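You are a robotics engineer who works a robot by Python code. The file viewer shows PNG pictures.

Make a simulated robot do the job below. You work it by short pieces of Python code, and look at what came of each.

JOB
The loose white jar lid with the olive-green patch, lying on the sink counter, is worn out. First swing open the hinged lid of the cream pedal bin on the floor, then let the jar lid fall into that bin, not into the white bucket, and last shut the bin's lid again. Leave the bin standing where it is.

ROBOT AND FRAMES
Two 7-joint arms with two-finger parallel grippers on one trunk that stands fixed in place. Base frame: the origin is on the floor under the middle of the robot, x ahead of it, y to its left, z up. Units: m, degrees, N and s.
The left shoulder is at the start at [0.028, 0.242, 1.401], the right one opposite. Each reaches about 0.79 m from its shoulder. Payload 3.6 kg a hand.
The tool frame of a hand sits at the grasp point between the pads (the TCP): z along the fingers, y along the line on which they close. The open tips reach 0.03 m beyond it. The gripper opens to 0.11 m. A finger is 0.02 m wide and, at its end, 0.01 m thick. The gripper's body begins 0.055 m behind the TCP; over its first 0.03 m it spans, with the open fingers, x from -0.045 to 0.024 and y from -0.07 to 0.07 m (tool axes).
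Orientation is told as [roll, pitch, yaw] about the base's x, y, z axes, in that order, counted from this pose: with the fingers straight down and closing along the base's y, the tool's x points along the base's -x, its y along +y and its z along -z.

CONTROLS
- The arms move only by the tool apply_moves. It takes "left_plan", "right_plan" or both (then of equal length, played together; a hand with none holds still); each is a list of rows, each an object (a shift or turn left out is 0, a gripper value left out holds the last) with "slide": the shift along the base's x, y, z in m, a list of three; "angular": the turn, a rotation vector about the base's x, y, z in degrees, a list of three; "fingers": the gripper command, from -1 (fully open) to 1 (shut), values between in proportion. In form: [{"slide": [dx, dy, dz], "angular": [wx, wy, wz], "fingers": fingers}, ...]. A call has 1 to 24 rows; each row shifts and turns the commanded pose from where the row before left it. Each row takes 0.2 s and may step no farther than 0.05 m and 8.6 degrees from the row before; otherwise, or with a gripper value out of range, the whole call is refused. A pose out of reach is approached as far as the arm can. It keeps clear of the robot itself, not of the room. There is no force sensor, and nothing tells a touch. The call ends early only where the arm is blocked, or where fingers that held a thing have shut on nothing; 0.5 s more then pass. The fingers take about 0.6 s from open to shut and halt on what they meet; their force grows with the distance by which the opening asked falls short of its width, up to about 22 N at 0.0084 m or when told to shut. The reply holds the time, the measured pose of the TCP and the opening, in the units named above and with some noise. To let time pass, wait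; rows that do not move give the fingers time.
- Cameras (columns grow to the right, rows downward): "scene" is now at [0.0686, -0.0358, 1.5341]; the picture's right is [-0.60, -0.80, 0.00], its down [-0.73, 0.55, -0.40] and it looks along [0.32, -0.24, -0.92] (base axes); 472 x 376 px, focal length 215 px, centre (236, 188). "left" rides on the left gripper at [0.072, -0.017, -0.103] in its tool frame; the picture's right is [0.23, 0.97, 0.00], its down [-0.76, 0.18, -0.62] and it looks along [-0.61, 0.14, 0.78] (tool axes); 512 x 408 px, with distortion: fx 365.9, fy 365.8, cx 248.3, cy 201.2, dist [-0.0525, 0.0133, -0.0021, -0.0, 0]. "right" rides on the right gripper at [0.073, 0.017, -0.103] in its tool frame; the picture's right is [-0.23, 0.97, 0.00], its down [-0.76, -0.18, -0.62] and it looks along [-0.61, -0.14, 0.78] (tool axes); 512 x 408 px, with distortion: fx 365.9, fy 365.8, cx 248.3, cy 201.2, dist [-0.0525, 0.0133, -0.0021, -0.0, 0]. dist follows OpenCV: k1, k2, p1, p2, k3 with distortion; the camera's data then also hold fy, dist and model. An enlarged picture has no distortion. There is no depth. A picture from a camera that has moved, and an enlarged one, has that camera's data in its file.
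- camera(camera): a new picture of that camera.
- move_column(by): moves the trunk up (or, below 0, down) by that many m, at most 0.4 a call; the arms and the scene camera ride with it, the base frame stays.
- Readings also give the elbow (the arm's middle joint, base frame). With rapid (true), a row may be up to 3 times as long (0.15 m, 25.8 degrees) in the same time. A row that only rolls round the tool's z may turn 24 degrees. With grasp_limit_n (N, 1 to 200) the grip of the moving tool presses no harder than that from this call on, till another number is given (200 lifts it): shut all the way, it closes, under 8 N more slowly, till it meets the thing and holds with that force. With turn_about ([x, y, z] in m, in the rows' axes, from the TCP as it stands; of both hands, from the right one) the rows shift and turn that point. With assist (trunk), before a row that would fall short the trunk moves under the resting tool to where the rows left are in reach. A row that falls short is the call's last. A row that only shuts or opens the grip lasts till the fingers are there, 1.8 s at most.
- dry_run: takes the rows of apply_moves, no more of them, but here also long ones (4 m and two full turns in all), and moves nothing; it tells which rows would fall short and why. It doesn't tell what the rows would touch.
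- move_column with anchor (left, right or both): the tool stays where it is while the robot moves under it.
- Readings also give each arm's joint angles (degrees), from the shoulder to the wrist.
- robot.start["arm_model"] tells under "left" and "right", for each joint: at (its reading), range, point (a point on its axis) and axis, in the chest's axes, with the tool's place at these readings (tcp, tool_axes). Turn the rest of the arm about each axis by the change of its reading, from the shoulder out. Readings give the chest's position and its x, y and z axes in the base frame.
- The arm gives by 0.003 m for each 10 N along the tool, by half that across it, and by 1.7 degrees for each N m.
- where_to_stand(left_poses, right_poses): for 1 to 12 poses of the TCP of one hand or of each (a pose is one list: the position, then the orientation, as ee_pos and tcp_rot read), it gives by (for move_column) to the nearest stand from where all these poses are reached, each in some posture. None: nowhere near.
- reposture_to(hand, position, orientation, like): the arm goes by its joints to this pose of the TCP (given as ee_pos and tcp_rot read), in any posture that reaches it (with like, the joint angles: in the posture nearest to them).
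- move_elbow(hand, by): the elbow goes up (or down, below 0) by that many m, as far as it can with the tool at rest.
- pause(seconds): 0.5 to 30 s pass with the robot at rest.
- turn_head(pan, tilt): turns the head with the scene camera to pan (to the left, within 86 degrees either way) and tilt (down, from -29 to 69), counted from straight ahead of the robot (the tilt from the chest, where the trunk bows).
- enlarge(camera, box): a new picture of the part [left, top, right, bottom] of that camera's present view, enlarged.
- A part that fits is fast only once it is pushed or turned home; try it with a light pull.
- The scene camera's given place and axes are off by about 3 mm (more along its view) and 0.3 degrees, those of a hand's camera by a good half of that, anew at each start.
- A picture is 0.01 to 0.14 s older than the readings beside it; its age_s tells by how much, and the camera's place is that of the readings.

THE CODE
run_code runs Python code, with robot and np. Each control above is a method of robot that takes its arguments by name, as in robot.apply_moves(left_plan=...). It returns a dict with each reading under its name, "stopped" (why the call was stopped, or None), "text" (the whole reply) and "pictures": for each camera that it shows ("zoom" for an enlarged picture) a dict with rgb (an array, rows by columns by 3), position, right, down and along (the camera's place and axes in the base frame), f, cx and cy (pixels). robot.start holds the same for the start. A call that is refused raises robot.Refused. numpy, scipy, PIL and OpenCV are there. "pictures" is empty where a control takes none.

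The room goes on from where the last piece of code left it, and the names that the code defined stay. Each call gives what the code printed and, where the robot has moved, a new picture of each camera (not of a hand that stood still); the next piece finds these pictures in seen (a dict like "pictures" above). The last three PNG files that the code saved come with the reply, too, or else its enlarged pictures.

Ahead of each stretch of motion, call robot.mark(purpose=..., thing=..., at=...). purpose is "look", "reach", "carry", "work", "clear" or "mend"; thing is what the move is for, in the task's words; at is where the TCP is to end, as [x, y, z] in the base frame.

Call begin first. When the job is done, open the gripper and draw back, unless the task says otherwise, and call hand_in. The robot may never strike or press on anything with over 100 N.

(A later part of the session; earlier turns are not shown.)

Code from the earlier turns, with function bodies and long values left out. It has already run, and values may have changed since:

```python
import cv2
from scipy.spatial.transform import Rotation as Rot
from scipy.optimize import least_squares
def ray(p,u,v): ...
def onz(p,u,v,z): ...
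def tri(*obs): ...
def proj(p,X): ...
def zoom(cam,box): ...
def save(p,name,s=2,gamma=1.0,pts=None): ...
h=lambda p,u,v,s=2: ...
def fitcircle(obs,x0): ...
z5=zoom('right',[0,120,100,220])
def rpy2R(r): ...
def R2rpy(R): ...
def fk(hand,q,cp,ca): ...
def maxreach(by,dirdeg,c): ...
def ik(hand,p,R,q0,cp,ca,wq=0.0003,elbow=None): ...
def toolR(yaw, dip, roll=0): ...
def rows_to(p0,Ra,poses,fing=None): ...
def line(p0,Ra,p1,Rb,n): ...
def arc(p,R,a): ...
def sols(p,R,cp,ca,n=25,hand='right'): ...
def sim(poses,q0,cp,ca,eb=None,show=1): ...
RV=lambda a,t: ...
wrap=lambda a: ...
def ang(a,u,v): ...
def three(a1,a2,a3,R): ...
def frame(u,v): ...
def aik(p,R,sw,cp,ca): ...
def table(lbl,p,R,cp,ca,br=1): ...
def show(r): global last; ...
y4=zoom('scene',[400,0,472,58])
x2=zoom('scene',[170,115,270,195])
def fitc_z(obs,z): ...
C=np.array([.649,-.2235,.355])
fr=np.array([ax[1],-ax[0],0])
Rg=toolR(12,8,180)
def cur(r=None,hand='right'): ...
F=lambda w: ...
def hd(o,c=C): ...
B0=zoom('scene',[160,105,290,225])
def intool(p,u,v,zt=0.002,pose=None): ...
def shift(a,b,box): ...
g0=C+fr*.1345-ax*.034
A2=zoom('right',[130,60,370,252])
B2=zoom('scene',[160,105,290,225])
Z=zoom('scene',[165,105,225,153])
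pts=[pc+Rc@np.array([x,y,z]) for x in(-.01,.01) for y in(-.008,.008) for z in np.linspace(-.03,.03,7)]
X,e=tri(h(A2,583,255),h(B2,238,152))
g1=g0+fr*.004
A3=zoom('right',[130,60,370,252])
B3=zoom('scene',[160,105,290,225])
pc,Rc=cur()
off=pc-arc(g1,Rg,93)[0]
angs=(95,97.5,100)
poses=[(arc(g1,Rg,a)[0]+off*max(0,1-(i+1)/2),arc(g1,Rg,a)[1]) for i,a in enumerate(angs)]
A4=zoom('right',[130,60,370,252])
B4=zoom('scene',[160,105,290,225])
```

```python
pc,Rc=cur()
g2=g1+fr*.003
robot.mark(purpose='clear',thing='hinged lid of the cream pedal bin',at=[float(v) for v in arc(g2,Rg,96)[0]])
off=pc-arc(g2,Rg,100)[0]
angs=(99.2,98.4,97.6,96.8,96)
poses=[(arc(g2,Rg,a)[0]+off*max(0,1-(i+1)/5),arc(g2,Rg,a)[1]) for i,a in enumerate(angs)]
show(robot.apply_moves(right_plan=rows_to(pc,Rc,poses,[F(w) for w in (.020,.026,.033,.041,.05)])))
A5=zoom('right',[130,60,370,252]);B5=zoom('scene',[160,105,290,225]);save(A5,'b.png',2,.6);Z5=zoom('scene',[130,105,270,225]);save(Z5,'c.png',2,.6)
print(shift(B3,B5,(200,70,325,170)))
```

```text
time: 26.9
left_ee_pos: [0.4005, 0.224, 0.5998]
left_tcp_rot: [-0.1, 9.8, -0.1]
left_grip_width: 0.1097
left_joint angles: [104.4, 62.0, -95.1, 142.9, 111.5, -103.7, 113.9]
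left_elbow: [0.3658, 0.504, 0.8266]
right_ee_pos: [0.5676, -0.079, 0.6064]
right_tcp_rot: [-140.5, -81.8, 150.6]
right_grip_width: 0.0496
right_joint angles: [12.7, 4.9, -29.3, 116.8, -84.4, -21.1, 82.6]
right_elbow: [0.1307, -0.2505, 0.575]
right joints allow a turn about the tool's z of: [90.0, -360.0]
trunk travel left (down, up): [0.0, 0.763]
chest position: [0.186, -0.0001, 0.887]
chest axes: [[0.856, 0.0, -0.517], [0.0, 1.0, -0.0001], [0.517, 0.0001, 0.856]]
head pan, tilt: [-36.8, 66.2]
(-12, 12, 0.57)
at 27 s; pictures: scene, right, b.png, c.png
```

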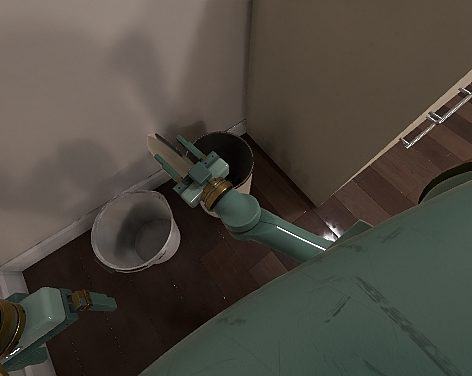

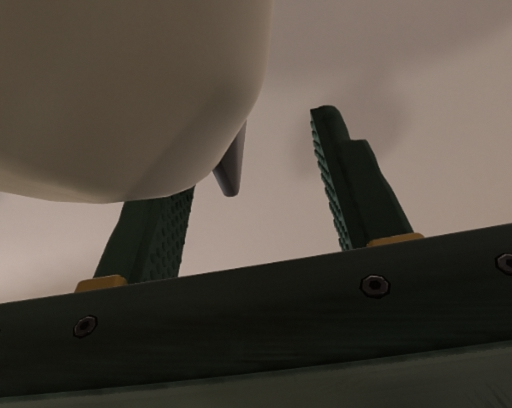

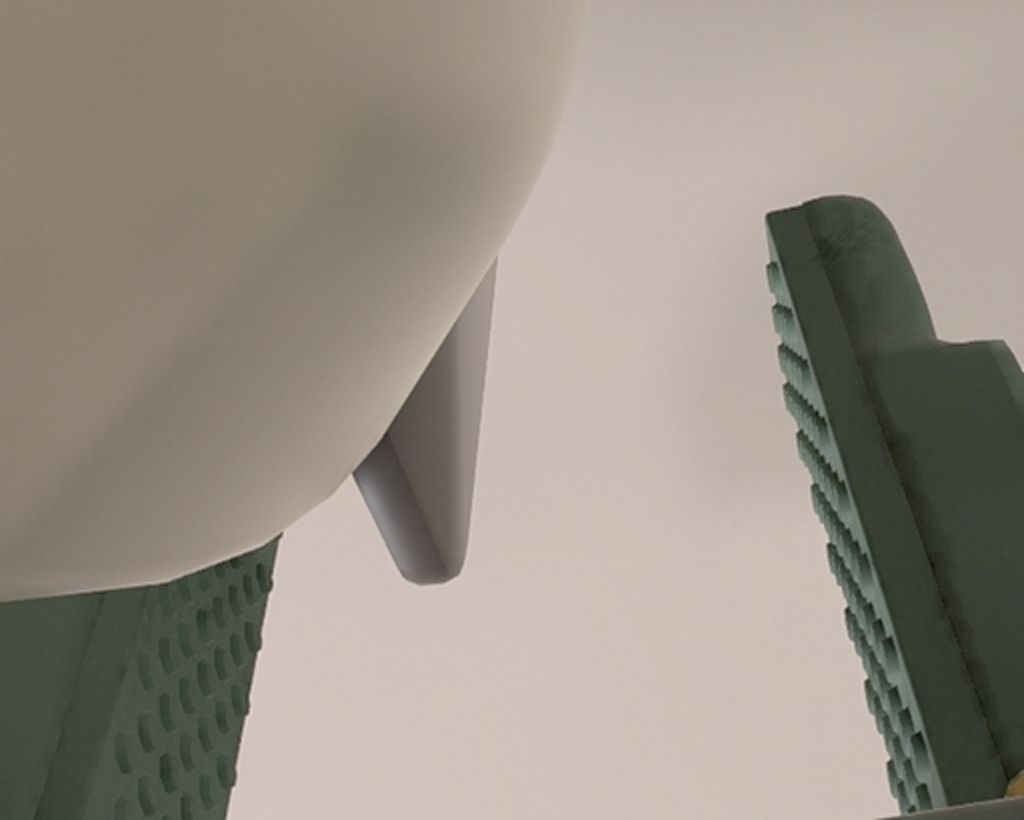

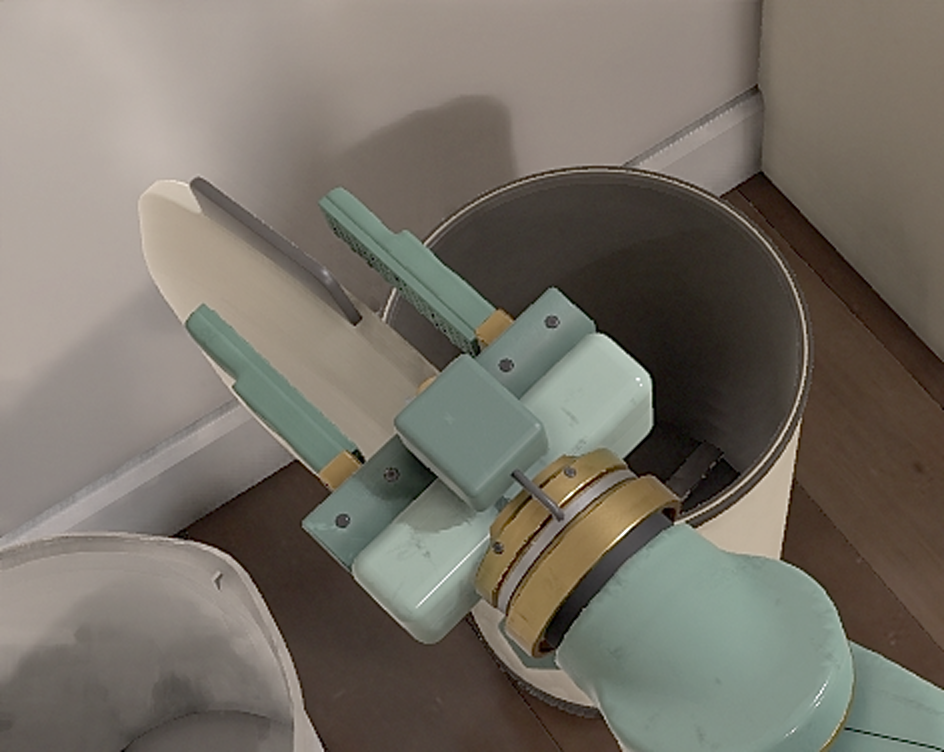

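```python
pA5,RA5=cur()
robot.mark(purpose='clear',thing='hinged lid of the cream pedal bin',at=[.55,-.10,.69])
r=robot.apply_moves(right_plan=[{'slide':[-.006,-.001,.018],'fingers':F(.06)},{'slide':[-.008,-.004,.034],'fingers':F(.08)},{'slide':[-.004,-.016,.03],'fingers':F(.10)}]);print(r['stopped'],r['right_ee_pos'])
robot.mark(purpose='reach',thing='white jar lid with the olive-green patch',at=[.365,-.70,.94])
show(robot.move_column(by=.36))
J1=zoom('scene',[250,0,472,170]);save(J1,'a.png',2,1);B6=zoom('scene',[140,120,260,230]);save(B6,'b.png',2,.6)
```

```text
None [0.5494, -0.0992, 0.688]
time: 32.9
left_ee_pos: [0.4006, 0.2245, 0.958]
left_tcp_rot: [0.0, 9.3, -0.1]
left_grip_width: 0.1097
left_joint angles: [89.2, 49.5, -100.4, 111.1, 118.6, -98.0, 91.3]
left_elbow: [0.2763, 0.4576, 1.2139]
right_ee_pos: [0.5499, -0.1004, 1.0467]
right_tcp_rot: [-140.5, -81.8, 150.6]
right_grip_width: 0.0998
right_joint angles: [9.3, -2.4, -18.4, 110.0, -19.3, -22.3, 22.0]
right_elbow: [0.1035, -0.219, 0.9362]
trunk travel left (down, up): [-0.36, 0.403]
chest position: [0.0365, -0.0004, 1.2469]
chest axes: [[0.995, 0.0, -0.0994], [0.0, 1.0, -0.0001], [0.0994, 0.0001, 0.995]]
head pan, tilt: [-36.8, 66.2]
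at 33 s; pictures: scene, right, left, a.png, b.png
```

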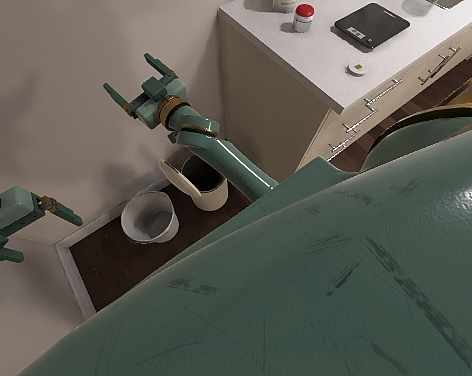

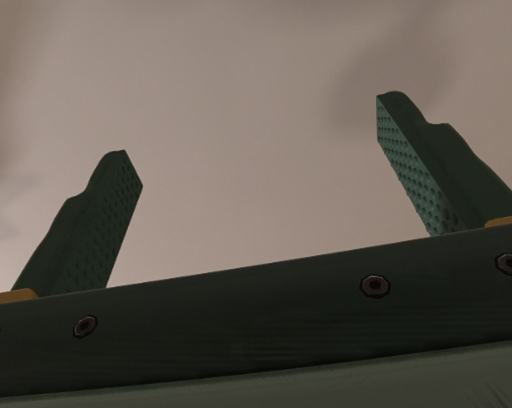

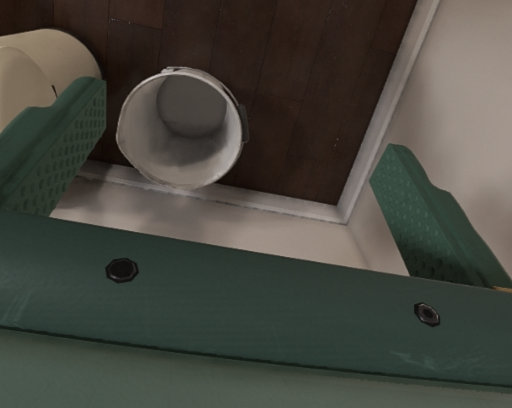

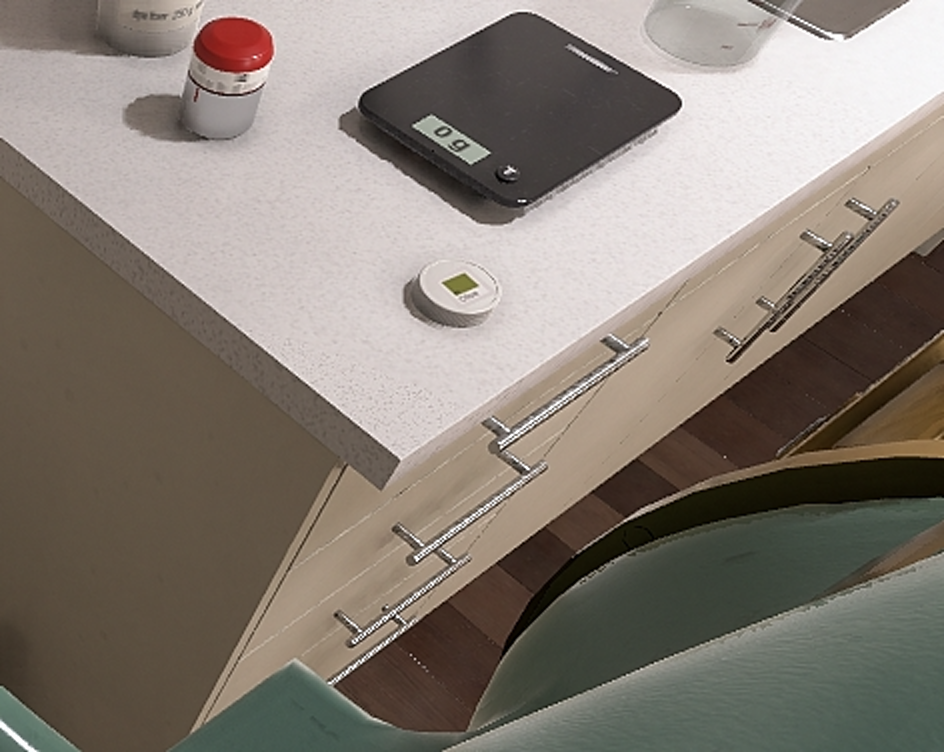

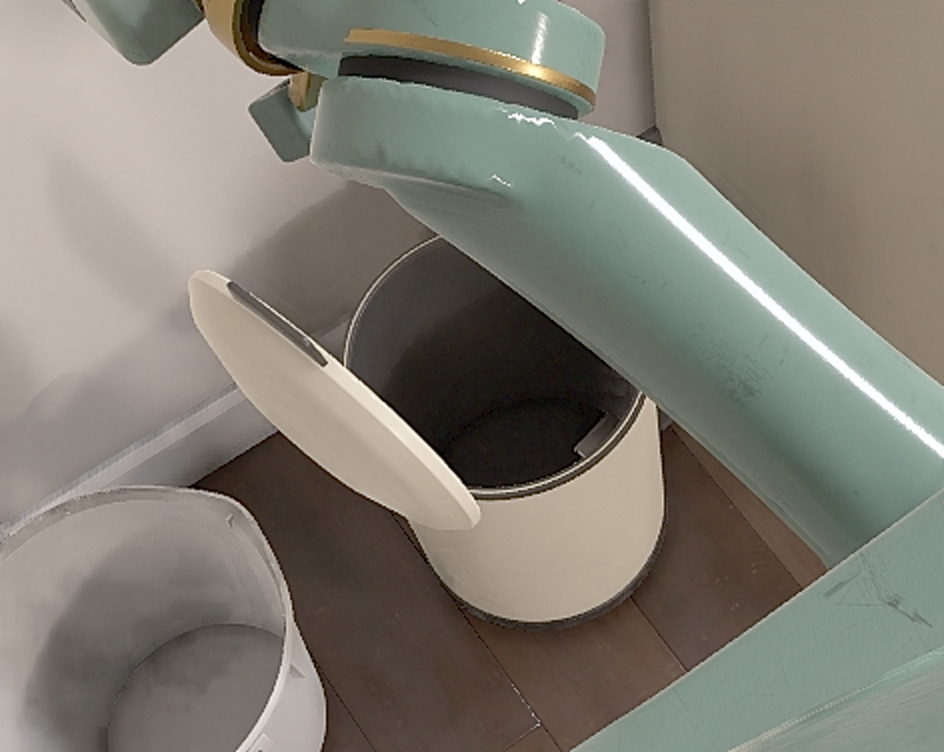

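```python
J2=zoom('scene',[337,53,377,85]);save(J2,'a.png',2,1.3)
top5=[h(z5,*q) for q in [(5,252),(120,275),(240,340),(330,440),(356,520),(325,595),(220,638),(100,620),(10,578)]]
top4=[h(y4,*q) for q in [(358,10),(390,60),(470,115),(570,146),(660,148),(730,122),(750,75),(735,25)]]
bot5=[h(z5,*q) for q in [(50,203),(150,218),(260,275),(350,355),(400,450),(395,510)]]
bot4=[h(y4,*q) for q in [(303,85),(325,135),(400,190),(480,220),(560,228),(640,215)]]
for z in (.918,.922,.926):print('top',z,fitc_z(top5,z),fitc_z(top4,z))
for z in (.900,.904,.908,.912):print('bot',z,fitc_z(bot5,z),fitc_z(bot4,z))
print('scale',onz(*h(J1,520,208),.93),onz(*h(J1,357,105),.93),'red jar',onz(*h(J1,215,135),.906),'jug',onz(*h(J1,700,65),.906))
```

```text
top 0.918 (array([ 0.3628, -0.7042,  0.0297]), np.float64(0.00022037205444411868)) (array([ 0.3668, -0.7122,  0.0305]), np.float64(0.0006456061322839792))
top 0.922 (array([ 0.3609, -0.7004,  0.0293]), np.float64(0.00021753312298589957)) (array([ 0.3641, -0.7017,  0.03  ]), np.float64(0.0006356507563042792))
top 0.926 (array([ 0.359 , -0.6965,  0.0289]), np.float64(0.00021469419152766677)) (array([ 0.3614, -0.6913,  0.0296]), np.float64(0.0006256953803245385))
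bot 0.9 (array([ 0.3664, -0.7119,  0.0319]), np.float64(0.00023401196189430594)) (array([ 0.3711, -0.7279,  0.0306]), np.float64(0.00022760857102528326))
bot 0.904 (array([ 0.3646, -0.7082,  0.0315]), np.float64(0.00023116250117108402)) (array([ 0.3685, -0.7179,  0.0302]), np.float64(0.00022432654404579497))
bot 0.908 (array([ 0.3627, -0.7044,  0.0311]), np.float64(0.00022831304044786685)) (array([ 0.366 , -0.7079,  0.0297]), np.float64(0.00022104451706634928))
bot 0.912 (array([ 0.3609, -0.7007,  0.0307]), np.float64(0.00022546357972463835)) (array([ 0.3634, -0.6979,  0.0293]), np.float64(0.000217762490086896))
scale [ 0.3899 -0.7922  0.93  ] [ 0.5508 -0.7891  0.93  ] red jar [ 0.6172 -0.7044  0.906 ] jug [ 0.4348 -1.1127  0.906 ]
at 33 s; pictures: a.png
```

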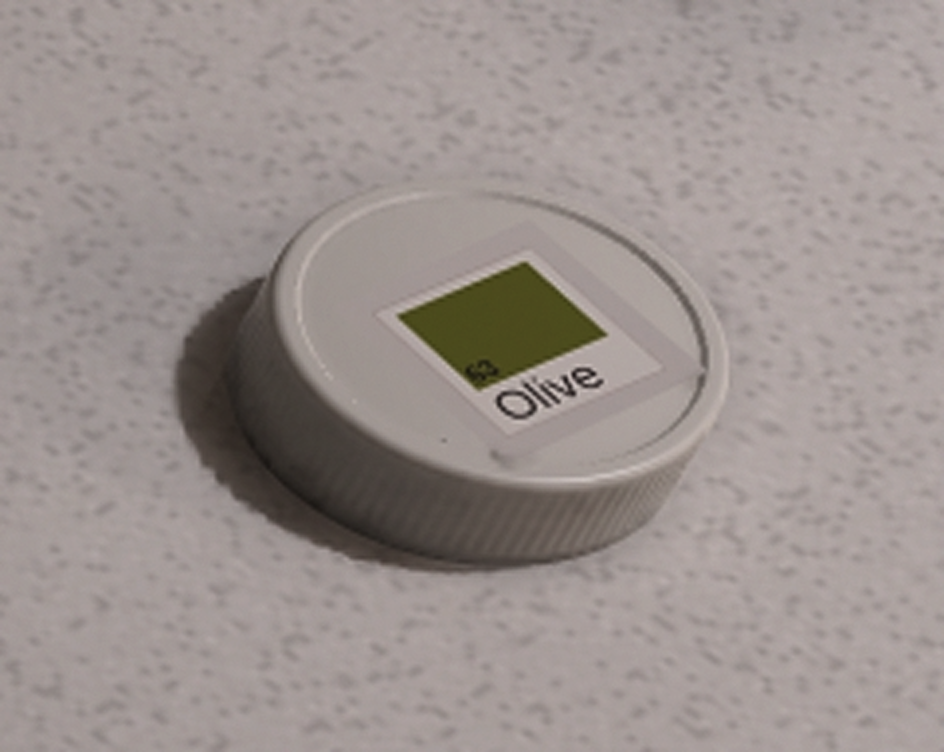

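```python
def prof(n):
    w=np.minimum(1,np.minimum(np.arange(1,n+1),np.arange(n,0,-1))/2.5);return np.cumsum(w)/w.sum()
def curve(P,Ra,Rb,n):
    P=[np.array(p,float) for p in P]
    def bez(t):
        Q=list(P)
        while len(Q)>1:Q=[a+(b-a)*t for a,b in zip(Q,Q[1:])]
        return Q[0]
    ts=np.linspace(0,1,200);B=np.array([bez(t) for t in ts]);L=np.r_[0,np.cumsum(np.linalg.norm(np.diff(B,axis=0),axis=1))];L/=L[-1]
    rv=Rot.from_matrix(Rb@Ra.T).as_rotvec()
    return [(bez(np.interp(s,L,ts)),Rot.from_rotvec(rv*s).as_matrix()@Ra) for s in prof(n)]
def chk(rows):
    print('max step',max(np.linalg.norm(r['slide']) for r in rows),max(np.linalg.norm(r['angular']) for r in rows))
    t=robot.dry_run(right_plan=rows)['text'];print(t);return 'every row' in t
pc,Rc=cur();Rj=rpy2R([0,0,-35])
rows=rows_to(pc,Rc,curve([pc,[.50,-.50,1.07],[.362,-.701,1.05],[.362,-.701,1.0]],Rc,Rj,18),F(.09))
if chk(rows+[{'slide':[0,0,-.031],'angular':[0,0,0]}]*2):
    show(robot.apply_moves(right_plan=rows))
    J3=zoom('right',[130,0,370,192]);save(J3,'a.png',2,1)
```

```text
max step 0.03958729020685373 6.452921681625432
every row is in reach
time: 37.0
left_ee_pos: [0.3998, 0.2235, 0.9602]
left_tcp_rot: [0.1, 9.2, -0.2]
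left_grip_width: 0.1097
left_joint angles: [89.3, 49.5, -100.4, 111.2, 118.7, -98.1, 91.5]
left_elbow: [0.2804, 0.4603, 1.2143]
right_ee_pos: [0.36, -0.6992, 1.0029]
right_tcp_rot: [-0.3, 0.2, -35.0]
right_grip_width: 0.0895
right_joint angles: [32.6, 60.8, 14.1, 57.6, 94.4, -137.4, 50.5]
right_elbow: [0.1497, -0.517, 1.1291]
right joints allow a turn about the tool's z of: [120.0, -220.0]
trunk travel left (down, up): [-0.36, 0.403]
chest position: [0.0365, -0.0006, 1.2469]
chest axes: [[0.995, 0.0, -0.0994], [0.0, 1.0, 0.0001], [0.0994, -0.0001, 0.995]]
head pan, tilt: [-36.8, 66.2]
at 37 s; pictures: scene, right, a.png
```

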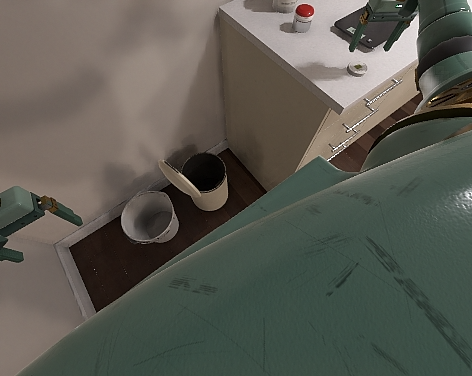

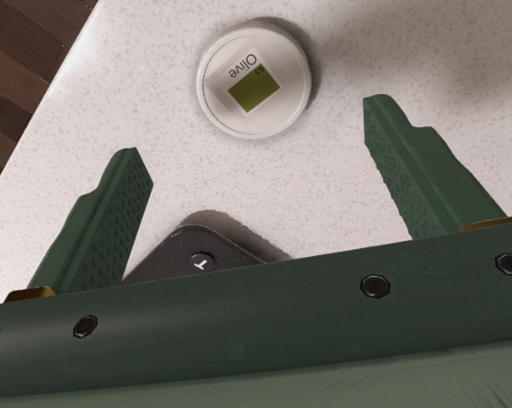

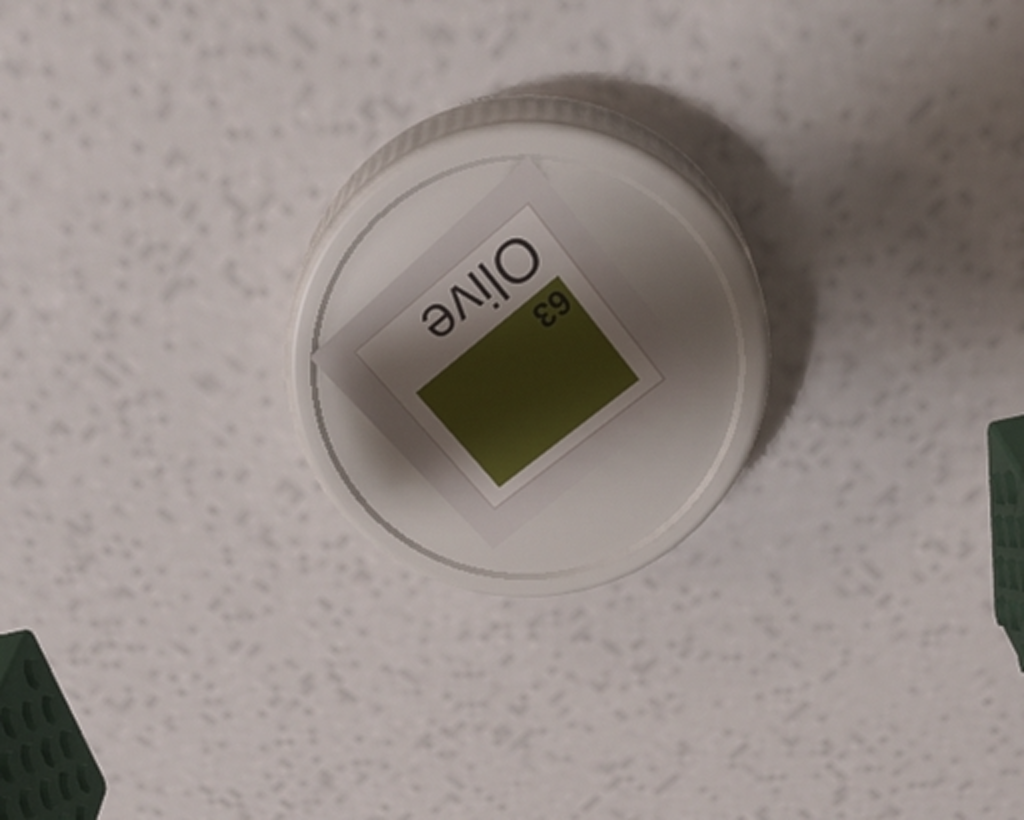

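```python
print(tri(h(J3,558,276),h(z5,159,399)),tri(h(J3,558,276),h(J2,474,391)),tri(h(J3,558,276),h(y4,550,79)))
print(tri(h(J3,639,379),h(z5,220,504)),tri(h(J3,639,379),h(J2,397,315)),tri(h(J3,639,379),h(y4,468,29)))
print(tri(h(J3,499,487),h(z5,53,517)),tri(h(J3,499,487),h(J2,527,261)))
top3=[h(J3,*q) for q in [(288,370),(335,230),(420,148),(530,120),(650,155),(735,245),(768,360),(735,480),(640,570),(530,596),(400,560),(320,480)]]
for z in (.920,.923,.926):print(z,fitc_z(top3,z))
topJ=[h(J2,*q) for q in [(268,300),(300,222),(400,180),(560,195),(680,275),(731,370),(690,455),(580,490),(450,470),(330,400)]]
botJ=[h(J2,*q) for q in [(233,370),(260,450),(350,522),(450,556),(550,562),(640,530)]]
print(fitc_z(topJ,.923));
for z in (.906,.908,.910):print(z,fitc_z(botJ,z))
```

```text
(array([ 0.3543, -0.6864,  0.9244]), [0.0004, 0.0004]) (array([ 0.3562, -0.6858,  0.9251]), [0.0017, 0.0017]) (array([ 0.356 , -0.6863,  0.9237]), [0.0012, 0.0012])
(array([ 0.37  , -0.6887,  0.9248]), [0.0005, 0.0005]) (array([ 0.3717, -0.6883,  0.9254]), [0.0014, 0.0014]) (array([ 0.3721, -0.6888,  0.9235]), [0.0011, 0.0011])
(array([ 0.3668, -0.7108,  0.9248]), [0.0004, 0.0004]) (array([ 0.3684, -0.7102,  0.9253]), [0.0015, 0.0015])
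0.92 (array([ 0.362 , -0.6994,  0.0301]), np.float64(0.0002621019298004736))
0.923 (array([ 0.3612, -0.6986,  0.0296]), np.float64(0.0002579327580645259))
0.926 (array([ 0.3604, -0.6978,  0.0292]), np.float64(0.0002537635863285681))
(array([ 0.3648, -0.7006,  0.0295]), np.float64(0.0006799206975549688))
0.906 (array([ 0.3679, -0.71  ,  0.0303]), np.float64(0.00013719373256565421))
0.908 (array([ 0.3668, -0.7071,  0.0301]), np.float64(0.00013661215675996665))
0.91 (array([ 0.3657, -0.7043,  0.03  ]), np.float64(0.00013603058095426114))
at 37 s; pictures: none, as the robot has not moved
```

```python
pc,Rc=cur();gj=np.array([.3612,-.6986,.9435])
robot.mark(purpose='reach',thing='white jar lid with the olive-green patch',at=[float(v) for v in gj])
rows=rows_to(pc,Rc,[(pc+(gj-pc)*s,Rj) for s in (.3,.65,.9,1)],[F(.088),F(.085),F(.082),F(.082)])+[{'fingers':1}]
show(robot.apply_moves(right_plan=rows,grasp_limit_n=14))
save(zoom('scene',[310,20,410,100]),'a.png',2,1)
```

```text
time: 39.2
left_ee_pos: [0.3999, 0.2235, 0.9601]
left_tcp_rot: [0.2, 9.3, -0.1]
left_grip_width: 0.1097
left_joint angles: [89.3, 49.5, -100.4, 111.2, 118.7, -98.1, 91.5]
left_elbow: [0.2804, 0.4603, 1.2143]
right_ee_pos: [0.3627, -0.7017, 0.9433]
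right_tcp_rot: [0.1, -0.2, -34.9]
right_grip_width: 0.0599
right_joint angles: [29.3, 57.1, 14.3, 53.4, 84.0, -123.3, 39.7]
right_elbow: [0.1466, -0.5071, 1.1081]
right joints allow a turn about the tool's z of: [130.0, -210.0]
trunk travel left (down, up): [-0.36, 0.403]
chest position: [0.0366, -0.0006, 1.2469]
chest axes: [[0.995, 0.0, -0.0994], [0.0, 1.0, 0.0001], [0.0994, -0.0001, 0.995]]
head pan, tilt: [-36.8, 66.2]
at 39 s; pictures: scene, right, a.png
```

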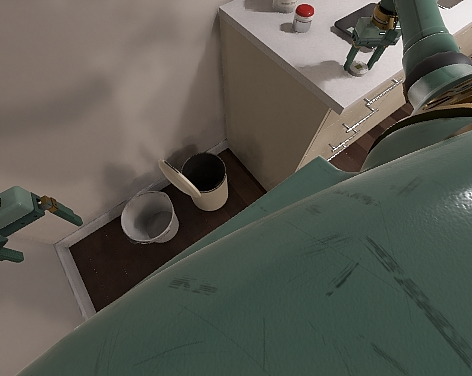

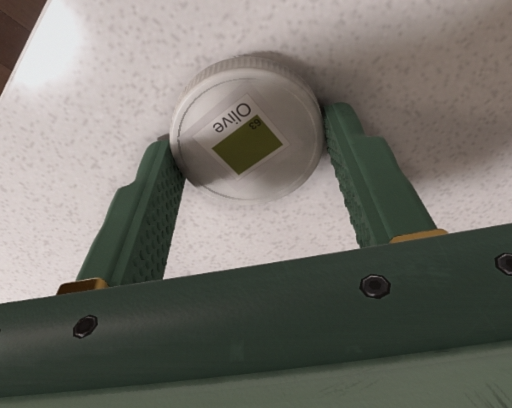

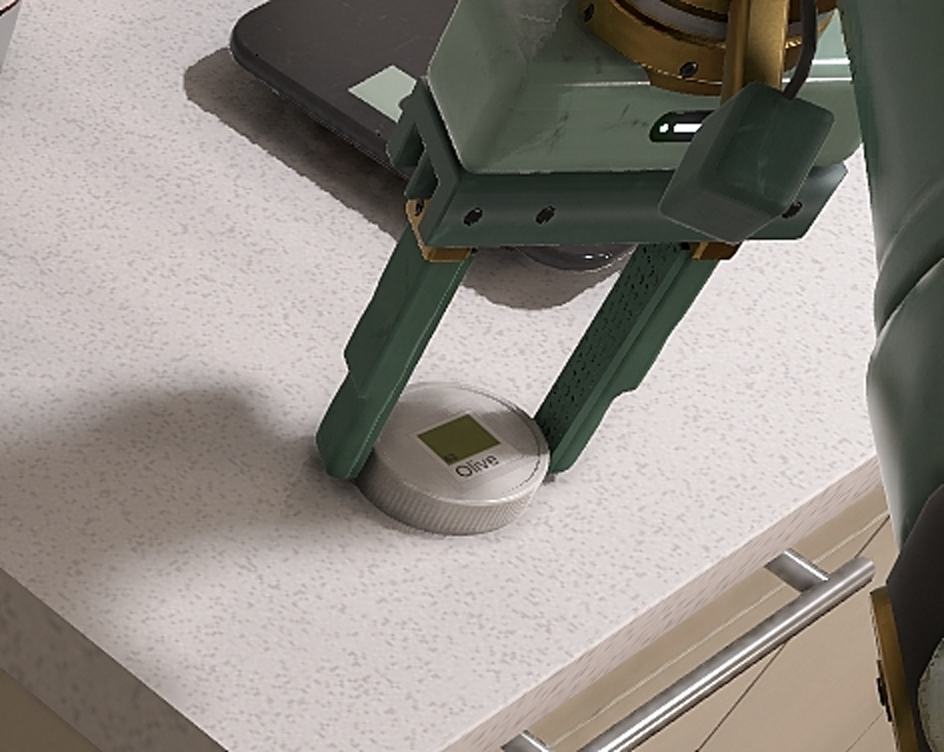

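```python
pc,Rc=cur();Rd=rpy2R([0,-30,12]);pd=np.array([.635,-.24,.77])
poses=curve([pc,pc+[0,0,.16],[.55,-.28,1.10],pd],Rc,Rd,19)
rv=Rot.from_matrix(Rd@Rc.T).as_rotvec();ss=np.r_[0,0,prof(17)]
poses=[(p,Rot.from_rotvec(rv*s).as_matrix()@Rc) for (p,_),s in zip(poses,ss)]
print(np.array([p for p,_ in poses]))
rows=rows_to(pc,Rc,poses)
if chk(rows):
    robot.mark(purpose='carry',thing='white jar lid into the cream pedal bin',at=[.635,-.24,.41])
    show(robot.apply_moves(right_plan=rows))
```

```text
[[ 0.3634 -0.7001  0.9597]
 [ 0.369  -0.6878  0.9895]
 [ 0.3817 -0.66    1.0168]
 [ 0.3976 -0.626   1.0337]
 [ 0.4149 -0.5898  1.043 ]
 [ 0.433  -0.5529  1.0464]
 [ 0.4514 -0.5161  1.0449]
 [ 0.4701 -0.4798  1.0391]
 [ 0.4889 -0.4445  1.0292]
 [ 0.5076 -0.4105  1.0154]
 [ 0.5262 -0.3782  0.9976]
 [ 0.5444 -0.3482  0.976 ]
 [ 0.5619 -0.3209  0.9506]
 [ 0.5787 -0.2969  0.9215]
 [ 0.5944 -0.2767  0.8892]
 [ 0.6087 -0.2606  0.8541]
 [ 0.6216 -0.2487  0.8168]
 [ 0.6308 -0.2422  0.7858]
 [ 0.635  -0.24    0.77  ]]
max step 0.0412261327321498 3.577223138795911
every row is in reach
time: 43.6
left_ee_pos: [0.3999, 0.2236, 0.9601]
left_tcp_rot: [0.0, 9.2, 0.0]
left_grip_width: 0.1097
left_joint angles: [89.4, 49.5, -100.4, 111.3, 118.7, -98.1, 91.6]
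left_elbow: [0.2804, 0.4603, 1.2143]
right_ee_pos: [0.6347, -0.2404, 0.7694]
right_tcp_rot: [0.0, -29.8, 11.8]
right_grip_width: 0.0598
right_joint angles: [44.9, 13.7, -31.9, 44.9, 45.1, -55.2, 14.3]
right_elbow: [0.2685, -0.3025, 1.023]
right joints allow a turn about the tool's z of: [240.0, -200.0]
trunk travel left (down, up): [-0.36, 0.403]
chest position: [0.0368, -0.0004, 1.2465]
chest axes: [[0.995, 0.0, -0.0998], [0.0, 1.0, 0.0], [0.0998, 0.0, 0.995]]
head pan, tilt: [-36.8, 66.2]
at 44 s; pictures: scene, right
```

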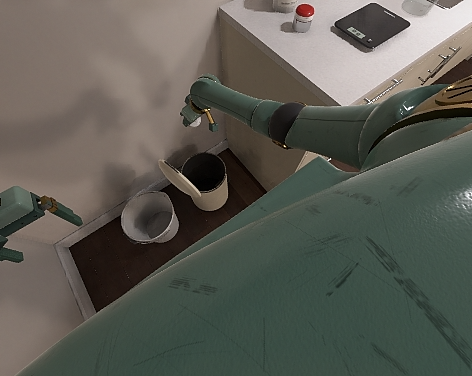

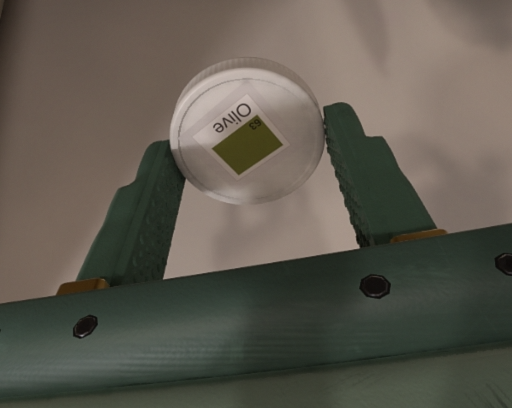

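```python
B7=zoom('scene',[145,135,245,215])
show(robot.move_column(by=-.359))
Z8=zoom('scene',[130,105,270,225]);save(Z8,'a.png',2,.6);save(B7,'b.png',2,.6)
```

```text
time: 48.5
left_ee_pos: [0.401, 0.2237, 0.6003]
left_tcp_rot: [-0.1, 9.7, 0.0]
left_grip_width: 0.1097
left_joint angles: [104.9, 62.0, -95.6, 143.1, 111.4, -103.3, 113.9]
left_elbow: [0.3676, 0.5036, 0.8297]
right_ee_pos: [0.6367, -0.2396, 0.4103]
right_tcp_rot: [0.1, -29.7, 11.7]
right_grip_width: 0.0598
right_joint angles: [37.8, 19.9, -18.2, 93.3, 38.6, -75.4, 28.4]
right_elbow: [0.2674, -0.3395, 0.5845]
trunk travel left (down, up): [-0.001, 0.762]
chest position: [0.187, -0.0004, 0.8876]
chest axes: [[0.8565, 0.0, -0.5161], [0.0, 1.0, 0.0], [0.5161, 0.0, 0.8565]]
head pan, tilt: [-36.8, 66.2]
at 48 s; pictures: scene, right, left, a.png, b.png
```

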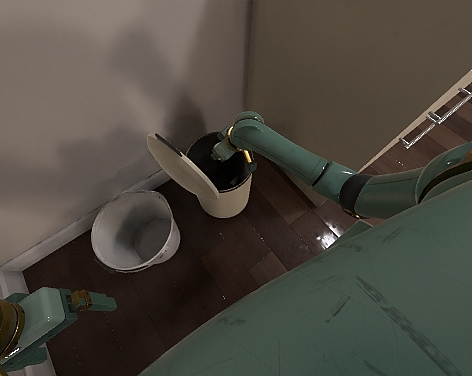

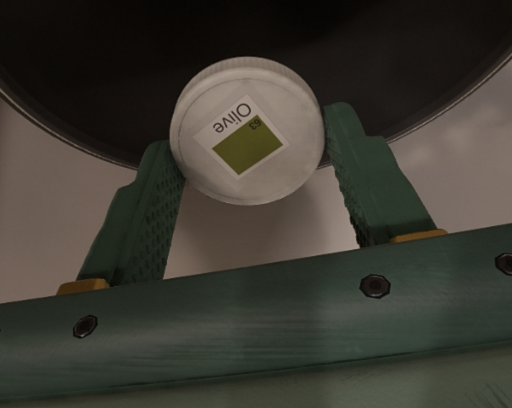

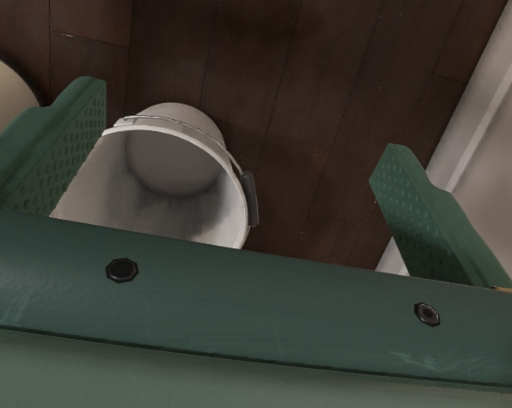

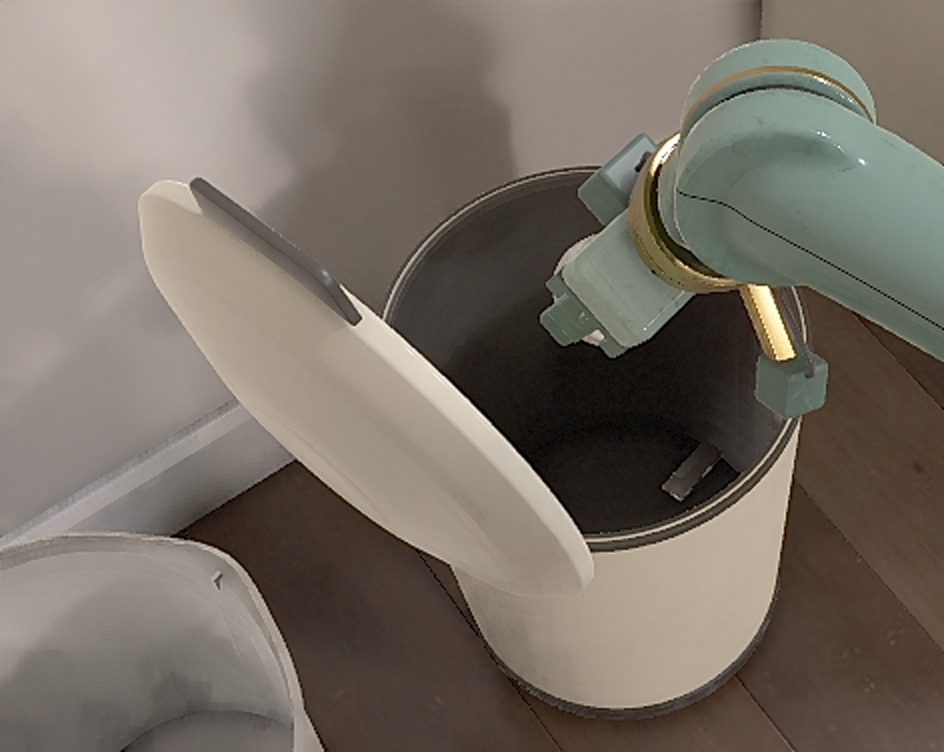

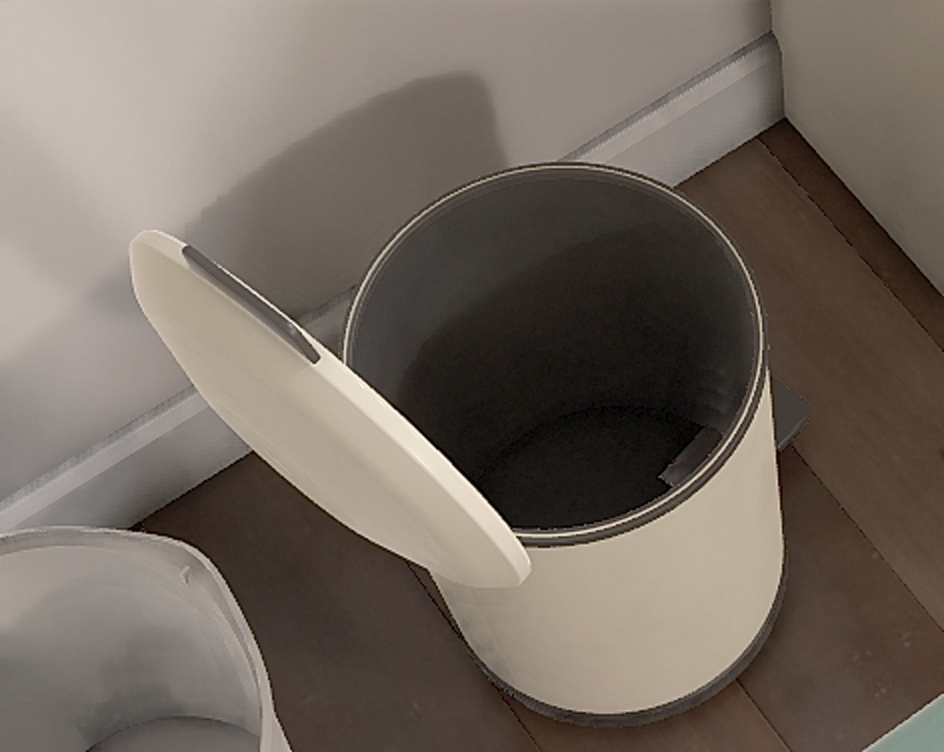

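```python
S8=dict(seen)
robot.mark(purpose='clear',thing='white jar lid into the cream pedal bin',at=[.636,-.24,.41])
show(robot.apply_moves(right_plan=[{'fingers':F(.09)},{}]))
Z9=zoom('scene',[130,105,270,225]);save(Z9,'a.png',2,.6)
```

```text
time: 49.2
left_ee_pos: [0.4008, 0.2246, 0.6007]
left_tcp_rot: [-0.1, 9.9, 0.0]
left_grip_width: 0.1097
left_joint angles: [104.8, 62.0, -95.6, 142.9, 111.4, -103.3, 113.8]
left_elbow: [0.3672, 0.501, 0.8269]
right_ee_pos: [0.6356, -0.2384, 0.4105]
right_tcp_rot: [0.1, -29.7, 11.7]
right_grip_width: 0.0895
right_joint angles: [37.8, 19.8, -18.3, 93.3, 38.5, -75.4, 28.5]
right_elbow: [0.2674, -0.3395, 0.5845]
right joints allow a turn about the tool's z of: [120.0, -290.0]
trunk travel left (down, up): [-0.001, 0.762]
chest position: [0.1869, -0.0004, 0.8877]
chest axes: [[0.8566, 0.0, -0.5159], [0.0, 1.0, 0.0], [0.5159, 0.0, 0.8566]]
head pan, tilt: [-36.8, 66.2]
at 49 s; pictures: scene, right, a.png
```

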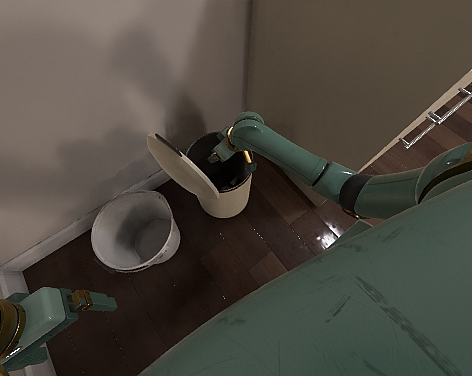

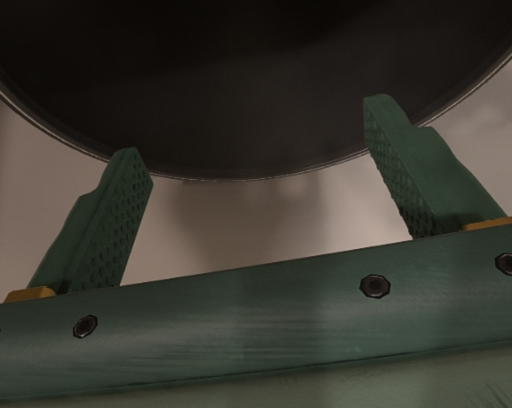

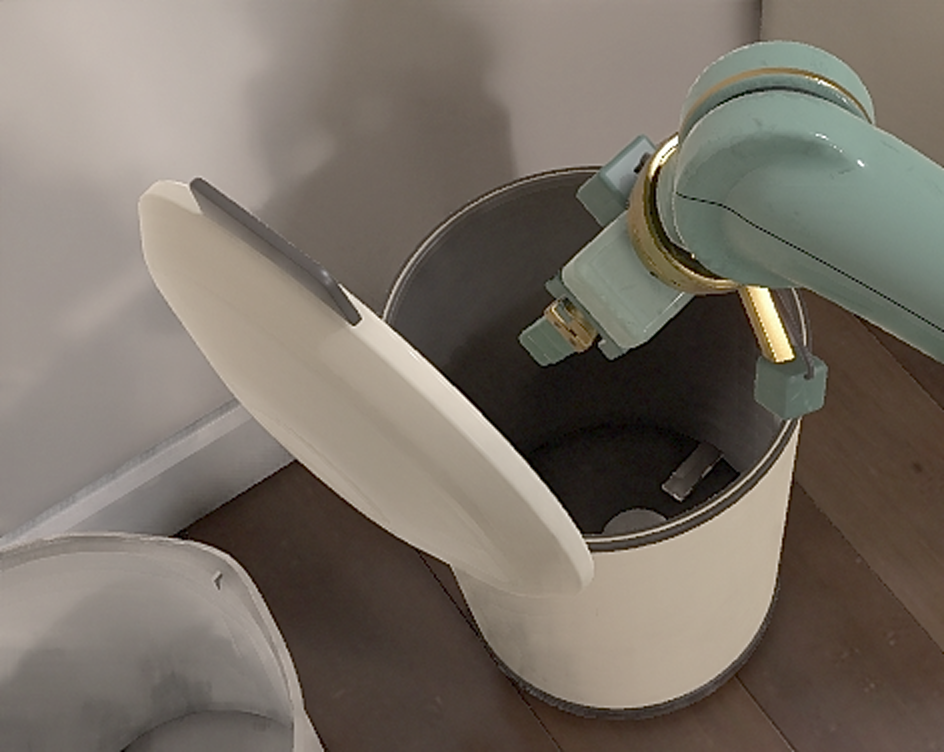

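```python
rimA=[h(Z9,*q) for q in [(384,310),(425,238),(500,186),(590,166),(808,320),(800,420),(760,480),(690,530)]]
def ringpts(p,z=.346,c=None,angs=range(-150,60,5)):
    # bright line on the rim's top
    g=cv2.cvtColor(p['rgb'],cv2.COLOR_RGB2GRAY).astype(np.float32);out=[]
    from scipy.ndimage import map_coordinates
    for a in angs:
        rr=np.linspace(.108,.132,60);X=np.c_[c[0]+rr*np.cos(np.radians(a)),c[1]+rr*np.sin(np.radians(a)),rr*0+z]
        uv=proj(p,X);v=map_coordinates(g,[uv[:,1],uv[:,0]],order=1);k=6
        s=v[k:-k]-np.maximum(v[:-2*k],v[2*k:]);i=np.argmax(s)
        if s[i]>15:out.append(X[i+k,:2])
    P=np.array(out);r=least_squares(lambda x:np.linalg.norm(P-x[:2],axis=1)-x[2],[*c[:2],.12],loss='cauchy',f_scale=.0005);return r.x,len(P),np.median(abs(r.fun))
print(fitc_z(rimA,.346))
print('before',ringpts(B3,c=[.655,-.222]),'after',ringpts(B5,c=[.65,-.224]),ringpts(Z9,c=[.65,-.224]))
Z10=zoom('scene',[145,125,190,161]);save(Z10,'a.png',2,.6)
def tabpts(Cc,yw,a):
    ax_=np.array([np.cos(np.radians(yw)),np.sin(np.radians(yw)),0]);fr_=np.array([ax_[1],-ax_[0],0]);Hh=Cc-fr_*.122;Hh[2]=.3475
    Q=Rot.from_rotvec(-ax_*np.radians(a)).as_matrix()
    return np.array([Hh+Q@(Cc+fr_*.145+ax_*s-Hh) for s in(-.032,.032)])
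print('tab at 93 cmd',tabpts(C,17.5,92))
Zs=Z5
print('seen at 93',onz(*h(Zs,360,252),.615),onz(*h(Zs,215,165),.615))
print('seen now',onz(*h(Z9,325,275),.614),onz(*h(Z9,197,182),.614))
print('A5',pA5+RA5@intool(A5,430,584,zt=.003,pose=(pA5,RA5)))
```

```text
(array([ 0.6482, -0.2257,  0.1242]), np.float64(0.0011059764558696919))
before (array([ 0.6579, -0.2241,  0.1203]), 35, np.float64(0.00015178822283756777)) after (array([ 0.6504, -0.226 ,  0.12  ]), 37, np.float64(0.0001552195359733194)) (array([ 0.6505, -0.226 ,  0.12  ]), 26, np.float64(0.00015045606113180815))
tab at 93 cmd [[ 0.5767 -0.1007  0.6141]
 [ 0.6378 -0.0815  0.6141]]
seen at 93 [ 0.5817 -0.1045  0.615 ] [ 0.6441 -0.0826  0.615 ]
seen now [ 0.5816 -0.0905  0.614 ] [ 0.6424 -0.0743  0.614 ]
A5 [ 0.571  -0.0867  0.6157]
at 49 s; pictures: a.png
```

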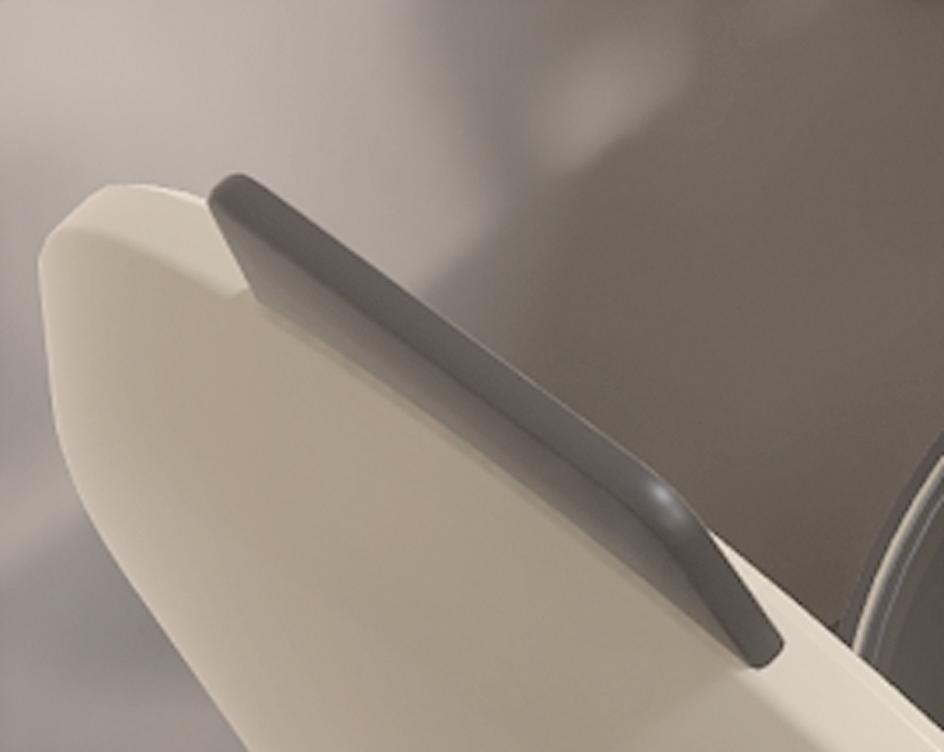

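```python
def yawof(a,b,z):
    d=onz(*a,z)-onz(*b,z);return np.degrees(np.arctan2(d[1],d[0]))
print(yawof(h(Z10,250,176),h(Z10,655,468),.614),yawof(h(Z,222,160),h(Z,440,287),.61),yawof(h(x2,610,106),h(x2,725,172),.357),yawof(h(x2,186,650),h(x2,322,739),.312))
ynew=yawof(h(Z10,250,176),h(Z10,655,468),.614)-yawof(h(Z,222,160),h(Z,440,287),.61)+17.5
C_old=np.array([.649,-.2235,.355]);C=C_old+[-.0075,-.002,0];yaw=ynew;print(yaw)
for a in (93,94,95,96):print(a,tabpts(C,yaw,a))
ax=np.array([np.cos(np.radians(yaw)),np.sin(np.radians(yaw)),0]);fr=np.array([ax[1],-ax[0],0]);H=C-fr*.122;H[2]=.3475
g0=C+fr*.1345-ax*.034;g0[2]=.3575;Rg=toolR(yaw-5.5,8,180)
def carc(a): return arc(g0+fr*np.interp(a,[0,42,80,93],[.001,0,.003,.006]),Rg,a)
pt,Rt=carc(94.5);print(pt,R2rpy(Rt))
pc,Rc=cur()
pa=pt-ax*.055+[0,0,.012]
poses=curve([pc,pc+[-.02,-.01,.17],pa+fr*.12-ax*.02+[0,0,.03],pa],Rc,Rt,13)
# clearance of hand points from the open lid (a disc)
def handpts(p,R,w):
    L=[[x,s*(w/2+t),z] for x in(-.01,.01) for s in(-1,1) for t in(0,.012) for z in(.03,0,-.03,-.05)]+[[x,y,z] for x in(-.045,.024) for y in(-.075,0,.075) for z in(-.055,-.11)]+[[.095,y,-.09] for y in(0,.035)]
    return p+np.array(L)@R.T
def lidclear(P,a=95):
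    Q=Rot.from_rotvec(ax*np.radians(a)).as_matrix();X=(P-H)@Q.T+H-C
    r=np.hypot(X[:,0],X[:,1]);d1=np.hypot(np.maximum(r-.124,0),np.maximum(np.maximum(X[:,2]-.025,-.012-X[:,2]),0))
    d2=np.sqrt(np.maximum(abs(X@ax)-.037,0)**2+np.maximum(abs(X@fr-.13)-.015,0)**2+X[:,2]**2)
    return np.minimum(d1,d2).min()
ws=np.maximum(.05,.09-.01*np.arange(1,14))
for (p,R),w in zip(poses,ws):print(p,round(lidclear(handpts(p,R,w)),3))
rows=rows_to(pc,Rc,poses,[F(w) for w in ws]);chk(rows)
print(robot.dry_run(right_plan=rows_to(pc,Rc,poses[::2]+[(pt,Rt)]+[carc(a) for a in np.linspace(88,0,16)]))['text'])
```

```text
15.096885667250266 18.477075166283797 17.562479666948615 19.038607112416255
14.11981050096647
93 [[ 0.5755 -0.0942  0.6137]
 [ 0.6375 -0.0786  0.6137]]
94 [[ 0.5743 -0.0897  0.6133]
 [ 0.6364 -0.0741  0.6133]]
95 [[ 0.5732 -0.0852  0.6128]
 [ 0.6353 -0.0696  0.6128]]
96 [[ 0.5721 -0.0807  0.6123]
 [ 0.6341 -0.0651  0.6123]]
[ 0.5713 -0.0858  0.6084] [-148.6096  -82.898   154.9457]
[ 0.6341 -0.239   0.4224] 0.061
[ 0.6302 -0.24    0.446 ] 0.062
[ 0.6238 -0.2402  0.4752] 0.062
[ 0.6155 -0.2392  0.5039] 0.061
[ 0.6052 -0.2364  0.5318] 0.057
[ 0.5928 -0.231   0.5585] 0.051
[ 0.5782 -0.2221  0.583 ] 0.051
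[ 0.5622 -0.2081  0.6039] 0.057
[ 0.5461 -0.188   0.6189] 0.049
[ 0.5326 -0.1625  0.6263] 0.034
[ 0.5234 -0.1341  0.6265] 0.021
[ 0.5192 -0.1109  0.623 ] 0.022
[ 0.518  -0.0993  0.6204] 0.027
max step 0.02990900029978619 5.833282135864419
every row is in reach
every row is in reach
at 49 s; pictures: scene
```

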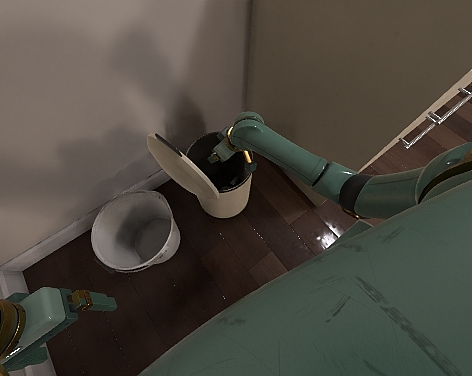

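```python
robot.mark(purpose='reach',thing='tab of the hinged lid of the cream pedal bin',at=[float(v) for v in pt])
poses2=poses+[(pa+(pt+[0,0,.001]-pa)*s,Rt) for s in (.3,.7,1)]
show(robot.apply_moves(right_plan=rows_to(pc,Rc,poses2,[F(w) for w in list(ws)+[.045,.038,.03]])))
A6=zoom('right',[130,60,370,252]);save(A6,'b.png',2,.6);save(zoom('scene',[130,105,270,225]),'c.png',2,.6)
```

```text
time: 53.4
left_ee_pos: [0.4007, 0.2246, 0.6005]
left_tcp_rot: [-0.1, 9.9, 0.0]
left_grip_width: 0.1097
left_joint angles: [104.7, 61.9, -95.7, 142.9, 111.3, -103.2, 113.7]
left_elbow: [0.3672, 0.501, 0.8269]
right_ee_pos: [0.5709, -0.0873, 0.6092]
right_tcp_rot: [-148.2, -82.5, 154.5]
right_grip_width: 0.0314
right_joint angles: [12.9, 3.7, -29.3, 116.5, -84.4, -25.0, 84.4]
right_elbow: [0.1276, -0.2452, 0.5735]
right joints allow a turn about the tool's z of: [90.0, -360.0]
trunk travel left (down, up): [-0.001, 0.762]
chest position: [0.1867, -0.0003, 0.8879]
chest axes: [[0.8568, -0.0001, -0.5156], [0.0, 1.0, -0.0001], [0.5156, 0.0, 0.8568]]
head pan, tilt: [-36.8, 66.2]
at 53 s; pictures: scene, right, b.png, c.png
```

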